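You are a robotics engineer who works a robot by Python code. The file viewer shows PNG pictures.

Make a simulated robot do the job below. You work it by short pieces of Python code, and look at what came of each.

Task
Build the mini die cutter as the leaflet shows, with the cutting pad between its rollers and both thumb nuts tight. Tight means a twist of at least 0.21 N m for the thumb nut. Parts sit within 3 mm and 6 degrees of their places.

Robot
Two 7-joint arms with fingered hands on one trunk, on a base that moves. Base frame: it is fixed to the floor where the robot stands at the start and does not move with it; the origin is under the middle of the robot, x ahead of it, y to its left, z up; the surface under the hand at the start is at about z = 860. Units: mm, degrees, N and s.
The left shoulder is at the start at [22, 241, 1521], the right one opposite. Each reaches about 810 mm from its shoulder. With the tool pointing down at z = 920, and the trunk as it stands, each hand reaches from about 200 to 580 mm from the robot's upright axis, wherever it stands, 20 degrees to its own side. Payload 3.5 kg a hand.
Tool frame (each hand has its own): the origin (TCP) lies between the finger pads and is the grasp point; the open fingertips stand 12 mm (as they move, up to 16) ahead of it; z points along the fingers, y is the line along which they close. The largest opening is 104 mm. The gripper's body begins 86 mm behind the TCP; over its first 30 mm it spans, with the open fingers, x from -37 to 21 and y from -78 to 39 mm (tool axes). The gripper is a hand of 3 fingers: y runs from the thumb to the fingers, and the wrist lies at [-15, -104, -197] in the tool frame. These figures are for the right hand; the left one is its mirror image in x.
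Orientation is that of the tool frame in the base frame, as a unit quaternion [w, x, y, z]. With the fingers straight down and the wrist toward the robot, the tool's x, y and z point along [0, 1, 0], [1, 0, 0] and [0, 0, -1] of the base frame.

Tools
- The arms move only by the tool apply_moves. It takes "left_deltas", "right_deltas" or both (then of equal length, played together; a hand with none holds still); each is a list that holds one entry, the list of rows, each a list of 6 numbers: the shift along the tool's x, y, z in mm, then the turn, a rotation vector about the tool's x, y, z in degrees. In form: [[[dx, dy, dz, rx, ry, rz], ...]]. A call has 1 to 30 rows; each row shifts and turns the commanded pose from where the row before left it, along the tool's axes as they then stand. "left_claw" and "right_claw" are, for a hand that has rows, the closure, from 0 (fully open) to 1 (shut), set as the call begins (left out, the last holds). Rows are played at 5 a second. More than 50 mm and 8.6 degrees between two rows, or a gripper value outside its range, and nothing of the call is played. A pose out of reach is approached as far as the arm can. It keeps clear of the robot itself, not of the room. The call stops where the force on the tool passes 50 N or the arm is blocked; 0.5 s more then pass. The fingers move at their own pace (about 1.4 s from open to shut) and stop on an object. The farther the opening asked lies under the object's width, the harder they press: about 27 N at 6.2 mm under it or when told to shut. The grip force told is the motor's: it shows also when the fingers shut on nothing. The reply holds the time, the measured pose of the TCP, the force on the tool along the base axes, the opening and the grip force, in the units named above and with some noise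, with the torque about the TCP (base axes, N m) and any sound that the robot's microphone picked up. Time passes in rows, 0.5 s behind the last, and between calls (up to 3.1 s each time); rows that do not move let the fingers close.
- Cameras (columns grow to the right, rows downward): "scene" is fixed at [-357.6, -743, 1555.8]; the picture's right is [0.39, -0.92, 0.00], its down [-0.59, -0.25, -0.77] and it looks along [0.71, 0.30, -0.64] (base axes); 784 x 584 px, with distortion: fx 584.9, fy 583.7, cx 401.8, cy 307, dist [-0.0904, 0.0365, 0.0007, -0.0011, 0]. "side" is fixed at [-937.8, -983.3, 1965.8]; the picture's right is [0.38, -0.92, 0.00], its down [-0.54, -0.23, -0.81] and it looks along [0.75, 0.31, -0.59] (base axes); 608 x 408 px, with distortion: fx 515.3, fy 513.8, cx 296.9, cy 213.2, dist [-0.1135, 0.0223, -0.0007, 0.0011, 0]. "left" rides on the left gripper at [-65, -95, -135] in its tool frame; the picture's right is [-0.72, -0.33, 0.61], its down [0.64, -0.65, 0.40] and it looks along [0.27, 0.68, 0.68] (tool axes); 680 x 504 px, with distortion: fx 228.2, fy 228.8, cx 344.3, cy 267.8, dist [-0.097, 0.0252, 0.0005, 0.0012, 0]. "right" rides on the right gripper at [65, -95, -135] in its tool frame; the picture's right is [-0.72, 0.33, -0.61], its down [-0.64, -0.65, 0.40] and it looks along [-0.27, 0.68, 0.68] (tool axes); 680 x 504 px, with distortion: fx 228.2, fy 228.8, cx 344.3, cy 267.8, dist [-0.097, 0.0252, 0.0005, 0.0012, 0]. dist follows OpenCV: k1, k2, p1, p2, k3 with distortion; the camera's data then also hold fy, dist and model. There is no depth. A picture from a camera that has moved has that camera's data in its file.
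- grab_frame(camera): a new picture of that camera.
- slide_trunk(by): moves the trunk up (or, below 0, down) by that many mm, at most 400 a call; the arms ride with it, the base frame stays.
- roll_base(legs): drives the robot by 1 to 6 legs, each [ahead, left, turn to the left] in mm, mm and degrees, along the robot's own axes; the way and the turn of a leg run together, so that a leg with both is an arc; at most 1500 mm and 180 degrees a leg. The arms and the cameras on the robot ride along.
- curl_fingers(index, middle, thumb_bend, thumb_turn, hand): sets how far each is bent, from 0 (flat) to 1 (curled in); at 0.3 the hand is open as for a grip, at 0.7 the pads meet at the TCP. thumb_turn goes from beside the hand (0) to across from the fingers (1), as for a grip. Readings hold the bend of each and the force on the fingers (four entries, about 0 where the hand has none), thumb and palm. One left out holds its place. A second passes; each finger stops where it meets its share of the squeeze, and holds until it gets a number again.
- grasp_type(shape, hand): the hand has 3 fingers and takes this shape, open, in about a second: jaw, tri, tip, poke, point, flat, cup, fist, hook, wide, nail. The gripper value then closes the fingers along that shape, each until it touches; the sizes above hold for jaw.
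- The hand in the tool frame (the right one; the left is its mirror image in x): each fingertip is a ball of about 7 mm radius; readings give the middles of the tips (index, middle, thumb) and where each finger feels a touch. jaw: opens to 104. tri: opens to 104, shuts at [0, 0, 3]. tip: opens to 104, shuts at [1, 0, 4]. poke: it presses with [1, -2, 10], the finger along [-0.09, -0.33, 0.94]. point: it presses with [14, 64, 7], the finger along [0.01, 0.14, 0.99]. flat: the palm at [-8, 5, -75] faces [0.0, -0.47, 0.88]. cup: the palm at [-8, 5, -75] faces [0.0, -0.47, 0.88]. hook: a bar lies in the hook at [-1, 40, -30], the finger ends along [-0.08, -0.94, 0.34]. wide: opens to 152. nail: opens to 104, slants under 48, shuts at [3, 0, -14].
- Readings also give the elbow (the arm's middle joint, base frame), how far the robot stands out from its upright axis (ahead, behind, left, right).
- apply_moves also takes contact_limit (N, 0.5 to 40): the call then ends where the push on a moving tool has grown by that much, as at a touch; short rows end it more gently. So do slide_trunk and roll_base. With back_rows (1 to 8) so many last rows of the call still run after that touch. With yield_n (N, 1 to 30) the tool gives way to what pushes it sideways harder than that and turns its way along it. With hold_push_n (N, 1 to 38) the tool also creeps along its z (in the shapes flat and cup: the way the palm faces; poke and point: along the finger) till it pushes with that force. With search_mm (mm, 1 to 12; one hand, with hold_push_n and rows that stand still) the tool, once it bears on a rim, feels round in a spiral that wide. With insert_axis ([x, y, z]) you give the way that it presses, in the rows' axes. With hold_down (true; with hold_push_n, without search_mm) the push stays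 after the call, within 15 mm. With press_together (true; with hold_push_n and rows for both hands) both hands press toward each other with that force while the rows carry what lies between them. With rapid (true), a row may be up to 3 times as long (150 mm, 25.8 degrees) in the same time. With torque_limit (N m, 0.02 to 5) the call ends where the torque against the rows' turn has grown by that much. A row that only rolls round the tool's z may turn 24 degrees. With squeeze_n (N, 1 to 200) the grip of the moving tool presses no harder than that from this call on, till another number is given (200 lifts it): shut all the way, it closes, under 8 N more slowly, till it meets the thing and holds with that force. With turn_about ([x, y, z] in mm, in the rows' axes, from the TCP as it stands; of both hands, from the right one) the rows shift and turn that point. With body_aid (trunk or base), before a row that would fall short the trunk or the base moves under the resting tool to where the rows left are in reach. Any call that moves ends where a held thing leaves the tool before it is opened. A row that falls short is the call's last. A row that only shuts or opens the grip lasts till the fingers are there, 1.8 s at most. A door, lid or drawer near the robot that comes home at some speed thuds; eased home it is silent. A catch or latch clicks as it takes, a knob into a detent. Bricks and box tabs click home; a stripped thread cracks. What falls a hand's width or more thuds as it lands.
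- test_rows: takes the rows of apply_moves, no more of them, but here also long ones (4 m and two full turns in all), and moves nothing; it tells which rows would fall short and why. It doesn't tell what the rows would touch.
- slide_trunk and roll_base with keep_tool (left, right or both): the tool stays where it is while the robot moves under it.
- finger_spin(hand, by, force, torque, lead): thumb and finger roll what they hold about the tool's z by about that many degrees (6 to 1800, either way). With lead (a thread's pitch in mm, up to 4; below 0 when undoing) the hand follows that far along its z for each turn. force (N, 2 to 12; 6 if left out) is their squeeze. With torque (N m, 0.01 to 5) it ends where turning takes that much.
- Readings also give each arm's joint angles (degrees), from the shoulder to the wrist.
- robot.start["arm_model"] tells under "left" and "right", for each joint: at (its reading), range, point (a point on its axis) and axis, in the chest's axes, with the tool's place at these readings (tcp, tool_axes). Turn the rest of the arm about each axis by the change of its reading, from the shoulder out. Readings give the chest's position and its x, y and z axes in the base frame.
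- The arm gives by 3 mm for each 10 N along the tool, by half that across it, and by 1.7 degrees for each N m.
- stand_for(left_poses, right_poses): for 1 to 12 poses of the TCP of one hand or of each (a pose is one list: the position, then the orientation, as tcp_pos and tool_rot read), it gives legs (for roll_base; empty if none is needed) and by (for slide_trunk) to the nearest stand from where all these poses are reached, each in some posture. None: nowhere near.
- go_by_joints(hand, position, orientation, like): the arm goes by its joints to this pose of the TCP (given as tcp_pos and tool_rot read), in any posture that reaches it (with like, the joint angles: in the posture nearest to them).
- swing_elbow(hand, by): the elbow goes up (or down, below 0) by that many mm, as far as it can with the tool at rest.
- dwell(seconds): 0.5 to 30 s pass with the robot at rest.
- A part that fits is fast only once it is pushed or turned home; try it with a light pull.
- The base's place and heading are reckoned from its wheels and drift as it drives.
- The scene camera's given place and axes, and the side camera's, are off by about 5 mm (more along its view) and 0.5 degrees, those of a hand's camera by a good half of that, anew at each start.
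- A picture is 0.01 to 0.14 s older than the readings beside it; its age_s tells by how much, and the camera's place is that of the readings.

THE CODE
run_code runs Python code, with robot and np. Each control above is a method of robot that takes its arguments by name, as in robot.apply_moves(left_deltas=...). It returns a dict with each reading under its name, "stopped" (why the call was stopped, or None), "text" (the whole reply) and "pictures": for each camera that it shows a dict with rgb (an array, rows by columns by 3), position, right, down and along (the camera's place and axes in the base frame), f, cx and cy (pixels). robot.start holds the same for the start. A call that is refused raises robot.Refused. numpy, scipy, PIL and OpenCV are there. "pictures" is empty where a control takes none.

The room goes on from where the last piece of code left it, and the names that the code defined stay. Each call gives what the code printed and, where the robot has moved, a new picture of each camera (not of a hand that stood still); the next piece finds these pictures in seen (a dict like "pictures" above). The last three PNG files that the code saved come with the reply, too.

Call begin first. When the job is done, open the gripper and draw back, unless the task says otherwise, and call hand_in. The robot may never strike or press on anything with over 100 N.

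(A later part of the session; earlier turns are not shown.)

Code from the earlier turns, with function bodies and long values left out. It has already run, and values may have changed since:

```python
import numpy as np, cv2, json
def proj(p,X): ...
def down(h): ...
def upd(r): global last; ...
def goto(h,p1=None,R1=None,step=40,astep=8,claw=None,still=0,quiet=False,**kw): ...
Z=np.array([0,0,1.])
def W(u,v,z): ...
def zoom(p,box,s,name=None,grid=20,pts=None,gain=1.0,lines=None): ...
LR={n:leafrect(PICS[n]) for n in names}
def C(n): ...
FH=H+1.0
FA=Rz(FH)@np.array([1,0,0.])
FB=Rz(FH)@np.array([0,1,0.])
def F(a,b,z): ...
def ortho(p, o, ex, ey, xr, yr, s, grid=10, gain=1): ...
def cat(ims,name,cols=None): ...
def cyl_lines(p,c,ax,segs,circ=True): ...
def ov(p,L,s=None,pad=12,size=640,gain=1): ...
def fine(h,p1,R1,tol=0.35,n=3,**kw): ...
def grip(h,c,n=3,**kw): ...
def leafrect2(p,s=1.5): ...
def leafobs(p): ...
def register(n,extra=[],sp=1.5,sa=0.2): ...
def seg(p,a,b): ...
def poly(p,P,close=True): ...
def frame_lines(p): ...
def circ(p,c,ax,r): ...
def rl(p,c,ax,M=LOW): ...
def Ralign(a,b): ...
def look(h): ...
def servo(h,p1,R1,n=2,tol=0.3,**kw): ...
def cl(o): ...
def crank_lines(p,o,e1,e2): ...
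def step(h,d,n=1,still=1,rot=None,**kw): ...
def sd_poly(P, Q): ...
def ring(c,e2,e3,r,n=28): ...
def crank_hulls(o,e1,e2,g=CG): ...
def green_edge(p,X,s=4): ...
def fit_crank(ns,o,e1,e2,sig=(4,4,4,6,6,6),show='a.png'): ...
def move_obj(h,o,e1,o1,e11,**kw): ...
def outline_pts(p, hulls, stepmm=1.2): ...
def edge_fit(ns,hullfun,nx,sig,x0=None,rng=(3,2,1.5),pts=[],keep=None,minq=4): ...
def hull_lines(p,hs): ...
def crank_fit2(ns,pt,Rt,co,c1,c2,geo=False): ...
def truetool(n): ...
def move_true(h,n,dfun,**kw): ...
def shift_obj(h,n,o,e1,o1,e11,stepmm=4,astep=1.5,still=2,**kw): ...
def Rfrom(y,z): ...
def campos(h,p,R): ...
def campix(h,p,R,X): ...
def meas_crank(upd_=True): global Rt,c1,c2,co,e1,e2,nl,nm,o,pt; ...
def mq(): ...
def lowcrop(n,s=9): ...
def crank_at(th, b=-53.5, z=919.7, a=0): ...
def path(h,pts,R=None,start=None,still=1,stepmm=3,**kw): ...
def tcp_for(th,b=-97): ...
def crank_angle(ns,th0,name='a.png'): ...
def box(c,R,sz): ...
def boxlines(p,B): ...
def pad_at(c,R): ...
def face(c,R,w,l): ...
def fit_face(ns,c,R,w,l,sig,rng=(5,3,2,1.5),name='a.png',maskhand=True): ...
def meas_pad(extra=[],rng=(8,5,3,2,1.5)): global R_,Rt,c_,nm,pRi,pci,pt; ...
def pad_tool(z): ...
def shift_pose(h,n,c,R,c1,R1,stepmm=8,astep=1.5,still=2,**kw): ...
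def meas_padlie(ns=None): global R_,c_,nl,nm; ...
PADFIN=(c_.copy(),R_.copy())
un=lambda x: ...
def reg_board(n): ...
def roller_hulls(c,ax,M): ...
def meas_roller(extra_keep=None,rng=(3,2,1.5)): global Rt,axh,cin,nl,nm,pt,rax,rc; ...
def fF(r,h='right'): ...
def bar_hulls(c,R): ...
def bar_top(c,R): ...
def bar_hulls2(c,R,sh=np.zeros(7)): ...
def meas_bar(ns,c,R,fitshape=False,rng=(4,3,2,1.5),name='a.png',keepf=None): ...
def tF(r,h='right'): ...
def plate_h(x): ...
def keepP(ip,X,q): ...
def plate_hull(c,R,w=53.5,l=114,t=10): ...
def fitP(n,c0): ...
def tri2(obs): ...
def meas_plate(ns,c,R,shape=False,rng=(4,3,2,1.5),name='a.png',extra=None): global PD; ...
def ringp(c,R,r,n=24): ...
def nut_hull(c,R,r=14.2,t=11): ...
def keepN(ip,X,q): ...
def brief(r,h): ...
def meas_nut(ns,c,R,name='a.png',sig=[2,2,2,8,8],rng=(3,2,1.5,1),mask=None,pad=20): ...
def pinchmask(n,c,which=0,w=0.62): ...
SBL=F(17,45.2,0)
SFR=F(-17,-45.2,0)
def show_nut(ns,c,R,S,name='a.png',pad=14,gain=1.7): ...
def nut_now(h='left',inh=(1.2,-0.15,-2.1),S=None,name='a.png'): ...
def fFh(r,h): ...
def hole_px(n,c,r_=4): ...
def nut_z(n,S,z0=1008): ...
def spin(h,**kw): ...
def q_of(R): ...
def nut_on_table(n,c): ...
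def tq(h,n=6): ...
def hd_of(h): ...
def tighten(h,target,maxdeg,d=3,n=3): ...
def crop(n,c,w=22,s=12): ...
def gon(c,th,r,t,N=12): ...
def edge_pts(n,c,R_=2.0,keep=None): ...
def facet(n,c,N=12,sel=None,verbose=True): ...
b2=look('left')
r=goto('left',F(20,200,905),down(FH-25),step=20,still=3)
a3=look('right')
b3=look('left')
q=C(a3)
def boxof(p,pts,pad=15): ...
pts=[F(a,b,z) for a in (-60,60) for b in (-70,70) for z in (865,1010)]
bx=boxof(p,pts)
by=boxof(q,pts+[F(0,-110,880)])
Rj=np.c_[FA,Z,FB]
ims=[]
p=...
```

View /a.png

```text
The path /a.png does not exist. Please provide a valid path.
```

```python
import os
print(os.getcwd()); cat(ims,'slot.png'); print(LR)
```

```text
/workdir/runs/start0
{'L1': (array([[149, 149, 149, ...,   0,   0,   0],
       [149, 149, 149, ...,   0,   0,   0],
       [149, 149, 149, ...,   0,   0,   0],
       ...,
       [ 33,  33,  33, ..., 173, 161, 155],
       [ 33,  33,  33, ..., 173, 161, 156],
       [ 33,  33,  33, ..., 173, 161, 156]], shape=(457, 630), dtype=uint8), array([[ True,  True,  True, ..., False, False, False],
       [ True,  True,  True, ..., False, False, False],
       [ True,  True,  True, ..., False, False, False],
       ...,
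       [False, False, False, ...,  True,  True,  True],
       [False, False, False, ...,  True,  True,  True],
       [False, False, False, ...,  True,  True,  True]], shape=(457, 630))), 'L2': (array([[139, 139, 139, ..., 141, 141, 141],
       [140, 140, 139, ..., 141, 141, 141],
       [140, 140, 140, ..., 141, 140, 140],
       ...,
       [ 28,  28,  28, ...,  89,  91,  92],
       [ 28,  28,  28, ...,  89,  91,  92],
       [ 28,  28,  28, ...,  89,  91,  92]], shape=(457, 630), dtype=uint8), array([[ True,  True,  True, ...,  True,  True,  True],
       [ True,  True,  True, ...,  True,  True,  True],
       [ True,  True,  True, ...,  True,  True,  True],
       ...,
       [False, False, False, ...,  True,  True,  True],
       [False, False, False, ...,  True,  True,  True],
       [False, False, False, ...,  True,  True,  True]], shape=(457, 630))), 'L3': (array([[ 35,  35,  35, ..., 138, 138, 138],
       [ 35,  35,  35, ..., 137, 138, 138],
       [ 35,  35,  35, ..., 137, 138, 138],
       ...,
       [156, 156, 156, ..., 182, 182, 182],
       [149, 149, 149, ..., 182, 182, 182],
       [146, 146, 146, ..., 182, 182, 182]], shape=(457, 630), dtype=uint8), array([[False, False, False, ...,  True,  True,  True],
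       [False, False, False, ...,  True,  True,  True],
       [False, False, False, ...,  True,  True,  True],
       ...,
       [ True,  True,  True, ...,  True,  True,  True],
       [ True,  True,  True, ...,  True,  True,  True],
       [ True,  True,  True, ...,  True,  True,  True]], shape=(457, 630))), 'R3': (array([[  0,   0,   0, ..., 130, 129, 129],
       [  0,   0,   0, ..., 130, 129, 129],
       [  0,   0,   0, ..., 129, 129, 129],
       ...,
       [147, 147, 147, ...,  80,  81,  82],
       [150, 150, 149, ...,  80,  82,  82],
       [150, 150, 150, ...,  80,  82,  82]], shape=(457, 630), dtype=uint8), array([[False, False, False, ...,  True,  True,  True],
       [False, False, False, ...,  True,  True,  True],
       [False, False, False, ...,  True,  True,  True],
       ...,
       [ True,  True,  True, ...,  True,  True,  True],
       [ True,  True,  True, ...,  True,  True,  True],
       [ True,  True,  True, ...,  True,  True,  True]], shape=(457, 630))), 'R4': (array([[  0,   0,   0, ..., 120, 120, 120],
       [  0,   0,   0, ..., 120, 120, 120],
       [  0,   0,   0, ..., 120, 120, 120],
       ...,
       [ 36,  57,  99, ...,  84,  85,  86],
       [ 36,  57,  99, ...,  85,  85,  86],
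       [ 36,  57,  99, ...,  85,  86,  86]], shape=(457, 630), dtype=uint8), array([[False, False, False, ...,  True,  True,  True],
       [False, False, False, ...,  True,  True,  True],
       [False, False, False, ...,  True,  True,  True],
       ...,
       [False, False,  True, ...,  True,  True,  True],
       [False, False,  True, ...,  True,  True,  True],
       [False, False,  True, ...,  True,  True,  True]], shape=(457, 630))), 'R5': (array([[133, 133, 132, ..., 149, 149, 149],
       [133, 133, 132, ..., 149, 149, 149],
       [133, 133, 132, ..., 149, 149, 149],
       ...,
       [154, 154, 154, ...,  74,  76,  76],
       [153, 153, 153, ...,  75,  76,  77],
       [153, 153, 153, ...,  75,  77,  78]], shape=(457, 630), dtype=uint8), array([[ True,  True,  True, ..., False, False, False],
       [ True,  True,  True, ..., False, False, False],
       [ True,  True,  True, ..., False, False, False],
       ...,
       [ True,  True,  True, ..., False, False, False],
       [ True,  True,  True, ..., False, False, False],
       [ True,  True,  True, ..., False, False, False]], shape=(457, 630))), 'R6': (array([[  0,   0,   0, ..., 125, 125, 125],
       [  0,   0,   0, ..., 125, 125, 125],
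       [  0,   0,   0, ..., 125, 125, 125],
       ...,
       [  0,   0,   0, ...,  86,  87,  88],
       [  0,   0,   0, ...,  86,  87,  87],
       [  0,   0,   0, ...,  86,  87,  87]], shape=(457, 630), dtype=uint8), array([[False, False, False, ...,  True,  True,  True],
       [False, False, False, ...,  True,  True,  True],
       [False, False, False, ...,  True,  True,  True],
       ...,
       [False, False, False, ...,  True,  True,  True],
       [False, False, False, ...,  True,  True,  True],
       [False, False, False, ...,  True,  True,  True]], shape=(457, 630))), 'La': (array([[144, 144, 144, ...,   0,   0,   0],
       [144, 144, 144, ...,   0,   0,   0],
       [144, 144, 144, ...,   0,   0,   0],
       ...,
       [143, 143, 141, ...,   0,   0,   0],
       [144, 143, 142, ...,   0,   0,   0],
       [144, 144, 143, ...,   0,   0,   0]], shape=(457, 630), dtype=uint8), array([[ True,  True,  True, ..., False, False, False],
       [ True,  True,  True, ..., False, False, False],
       [ True,  True,  True, ..., False, False, False],
       ...,
       [ True,  True,  True, ..., False, False, False],
       [ True,  True,  True, ..., False, False, False],
       [ True,  True,  True, ..., False, False, False]], shape=(457, 630))), 'Lb': (array([[138, 137, 137, ...,   0,   0,   0],
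       [137, 137, 137, ...,   0,   0,   0],
       [137, 137, 137, ...,   0,   0,   0],
       ...,
       [ 21,  21,  21, ...,  85,  86,  86],
       [ 21,  21,  21, ...,  85,  86,  86],
       [ 21,  21,  22, ...,  85,  85,  86]], shape=(457, 630), dtype=uint8), array([[ True,  True,  True, ..., False, False, False],
       [ True,  True,  True, ..., False, False, False],
       [ True,  True,  True, ..., False, False, False],
       ...,
       [False, False, False, ...,  True,  True,  True],
       [False, False, False, ...,  True,  True,  True],
       [False, False, False, ...,  True,  True,  True]], shape=(457, 630))), 'Lc': (array([[135, 135, 135, ...,   0,   0,   0],
       [135, 135, 135, ...,   0,   0,   0],
       [136, 136, 135, ...,   0,   0,   0],
       ...,
       [ 46,  50,  60, ...,   0,   0,   0],
       [ 46,  50,  59, ...,   0,   0,   0],
       [ 46,  49,  59, ...,   0,   0,   0]], shape=(457, 630), dtype=uint8), array([[ True,  True,  True, ..., False, False, False],
       [ True,  True,  True, ..., False, False, False],
       [ True,  True,  True, ..., False, False, False],
       ...,
       [False, False, False, ..., False, False, False],
       [False, False, False, ..., False, False, False],
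       [False, False, False, ..., False, False, False]], shape=(457, 630)))}
at 767 s; pictures: none, as the robot has not moved
```

```python
print([i.size for i in ims])
cat([i.resize((int(i.width*0.7),int(i.height*0.7))) for i in ims],'b.png',2)
```

```text
[(495, 804), (495, 804), (571, 801), (571, 801)]
at 767 s; pictures: b.png
```

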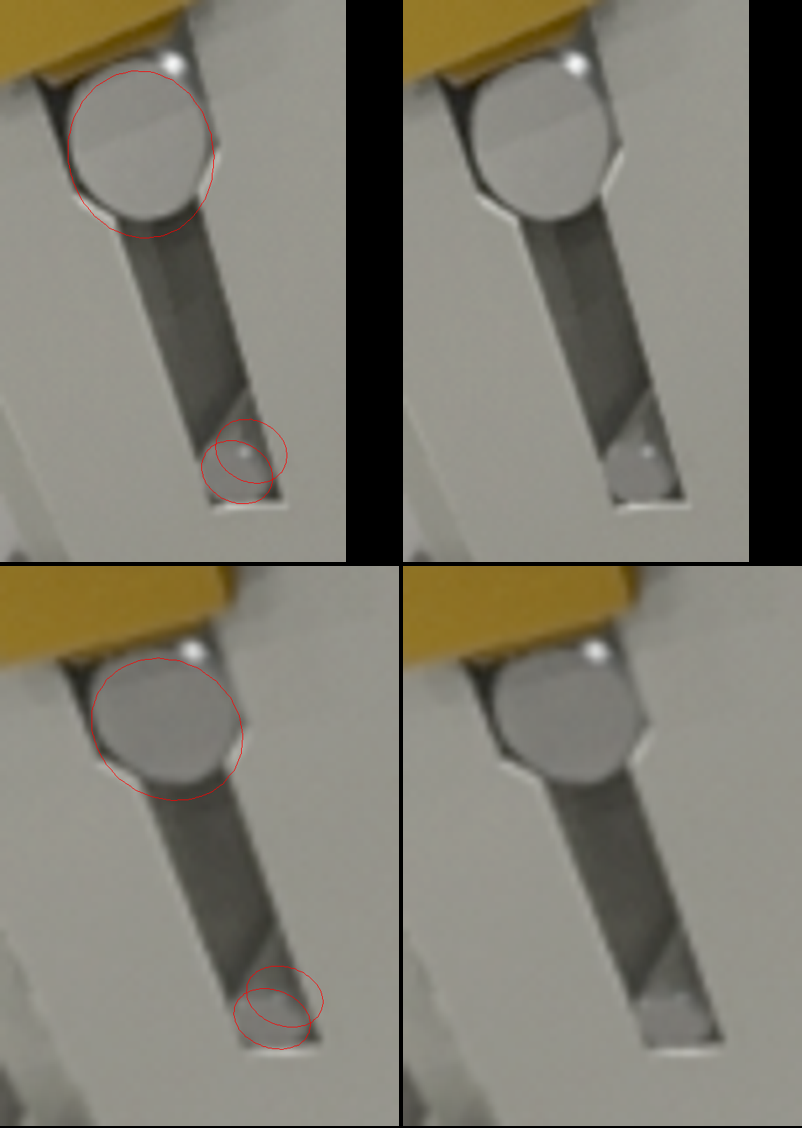

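```python
r=goto('right',F(40,-220,1060),down(FH+25),step=25)
r=goto('right',W(390,-540,1100),down(FH+10),step=25,claw=0.0)
r=goto('left',F(0,215,1040),down(FH-20),step=25)
r=goto('left',W(385,10,1100),down(FH-10),step=25,claw=0.0)
r=upd(robot.grasp_type(shape='jaw',hand='left')); r=upd(robot.grasp_type(shape='jaw',hand='right'))
r=upd(robot.dwell(seconds=2)); print(r['left_opening'],r['right_opening'],r.get('heard'))
s1=robot.grab_frame(camera='scene')['pictures']['scene']; s0=robot.start['pictures']['scene']
cat([zoom(s0,(300,90,784,584),1.5,grid=0),zoom(s1,(300,90,784,584),1.5,grid=0)],'a.png')
```

```text
right t 768.6 stop: None pos [241.2, -657.5, 1060.3] F [0.8, 0.0, -0.4] mean None T [0.01, 0.01, 0.02] open 46.0 grip 0.0 
   err [-1.9  0.   0.3] ang [-0.1 -0.2  0.3]
right t 770.2 stop: None pos [127.7, -654.6, 1100.2] F [0.0, 0.5, 0.7] mean None T [0.01, 0.01, 0.02] open 98.5 grip 0.0 
   err [ 2.5 -0.4  0.2] ang [0.3 0.2 0. ]
left t 771.8 stop: None pos [382.8, -245.5, 1038.5] F [1.0, -0.7, -0.2] mean None T [0.0, 0.01, -0.03] open 44.8 grip 0.0 
   err [-0.7 -1.6 -1.5] ang [ 0.2 -0.1  0.2]
left t 773.6 stop: None pos [353.3, -152.8, 1101.4] F [-0.1, 0.0, -0.7] mean None T [0.02, 0.02, 0.0] open 99.1 grip 0.1 
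   err [0.1 0.8 1.4] ang [-0.1  0.2  0.1]
104.1 98.5 None
at 777 s; pictures: scene, right, left, side, a.png
```

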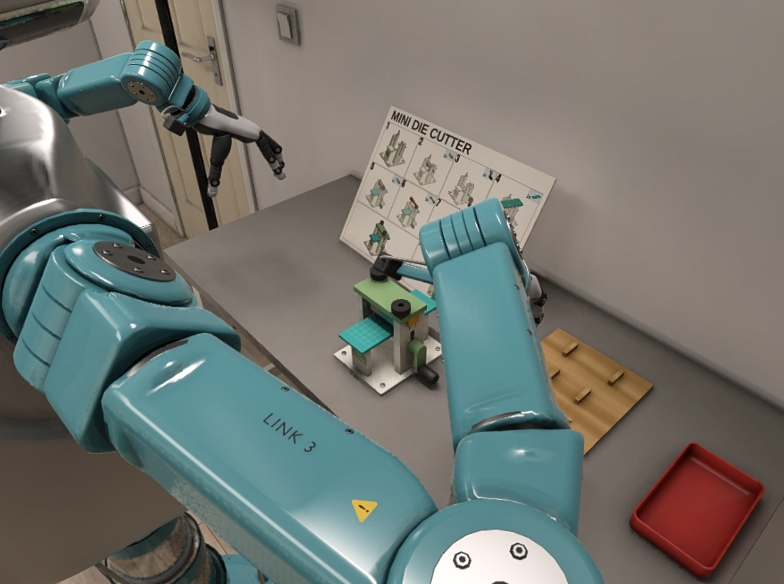

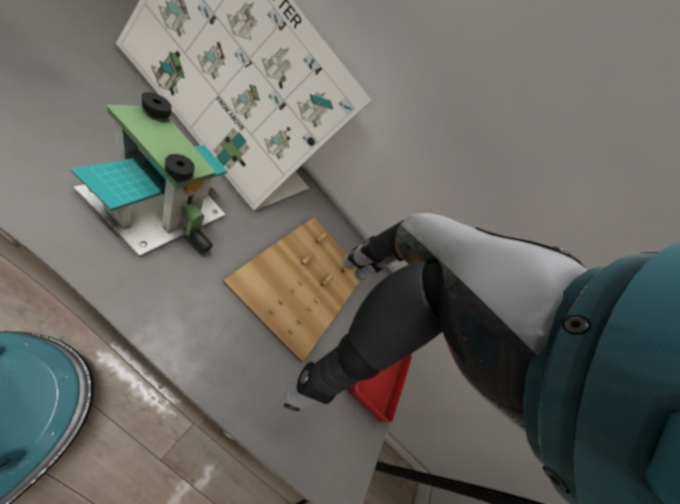

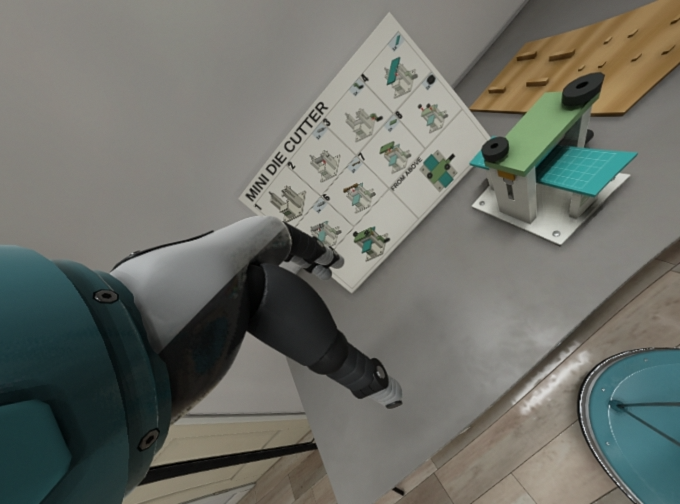

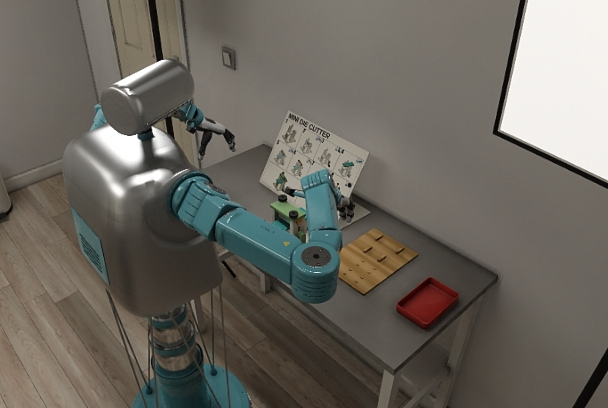

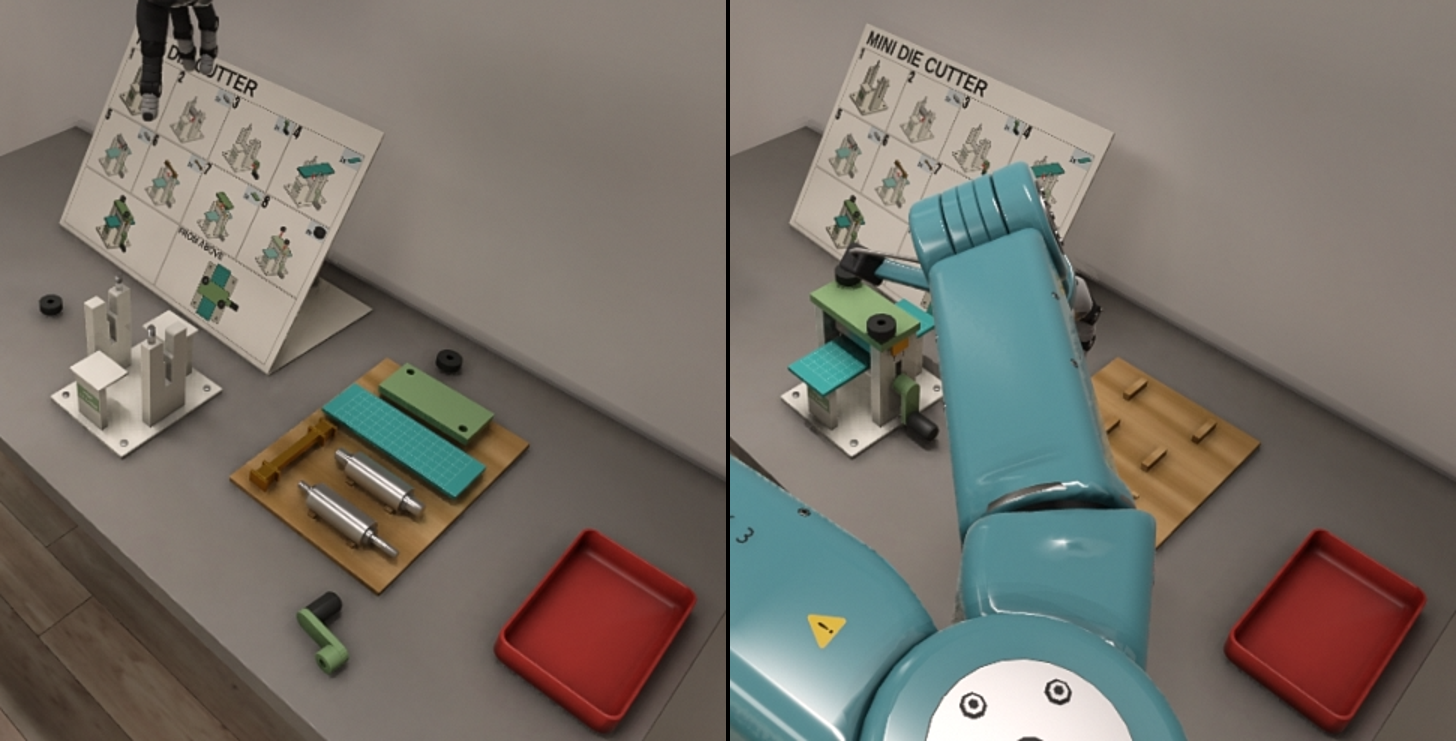

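Request:
hand_in()

```text
Handed in.
```

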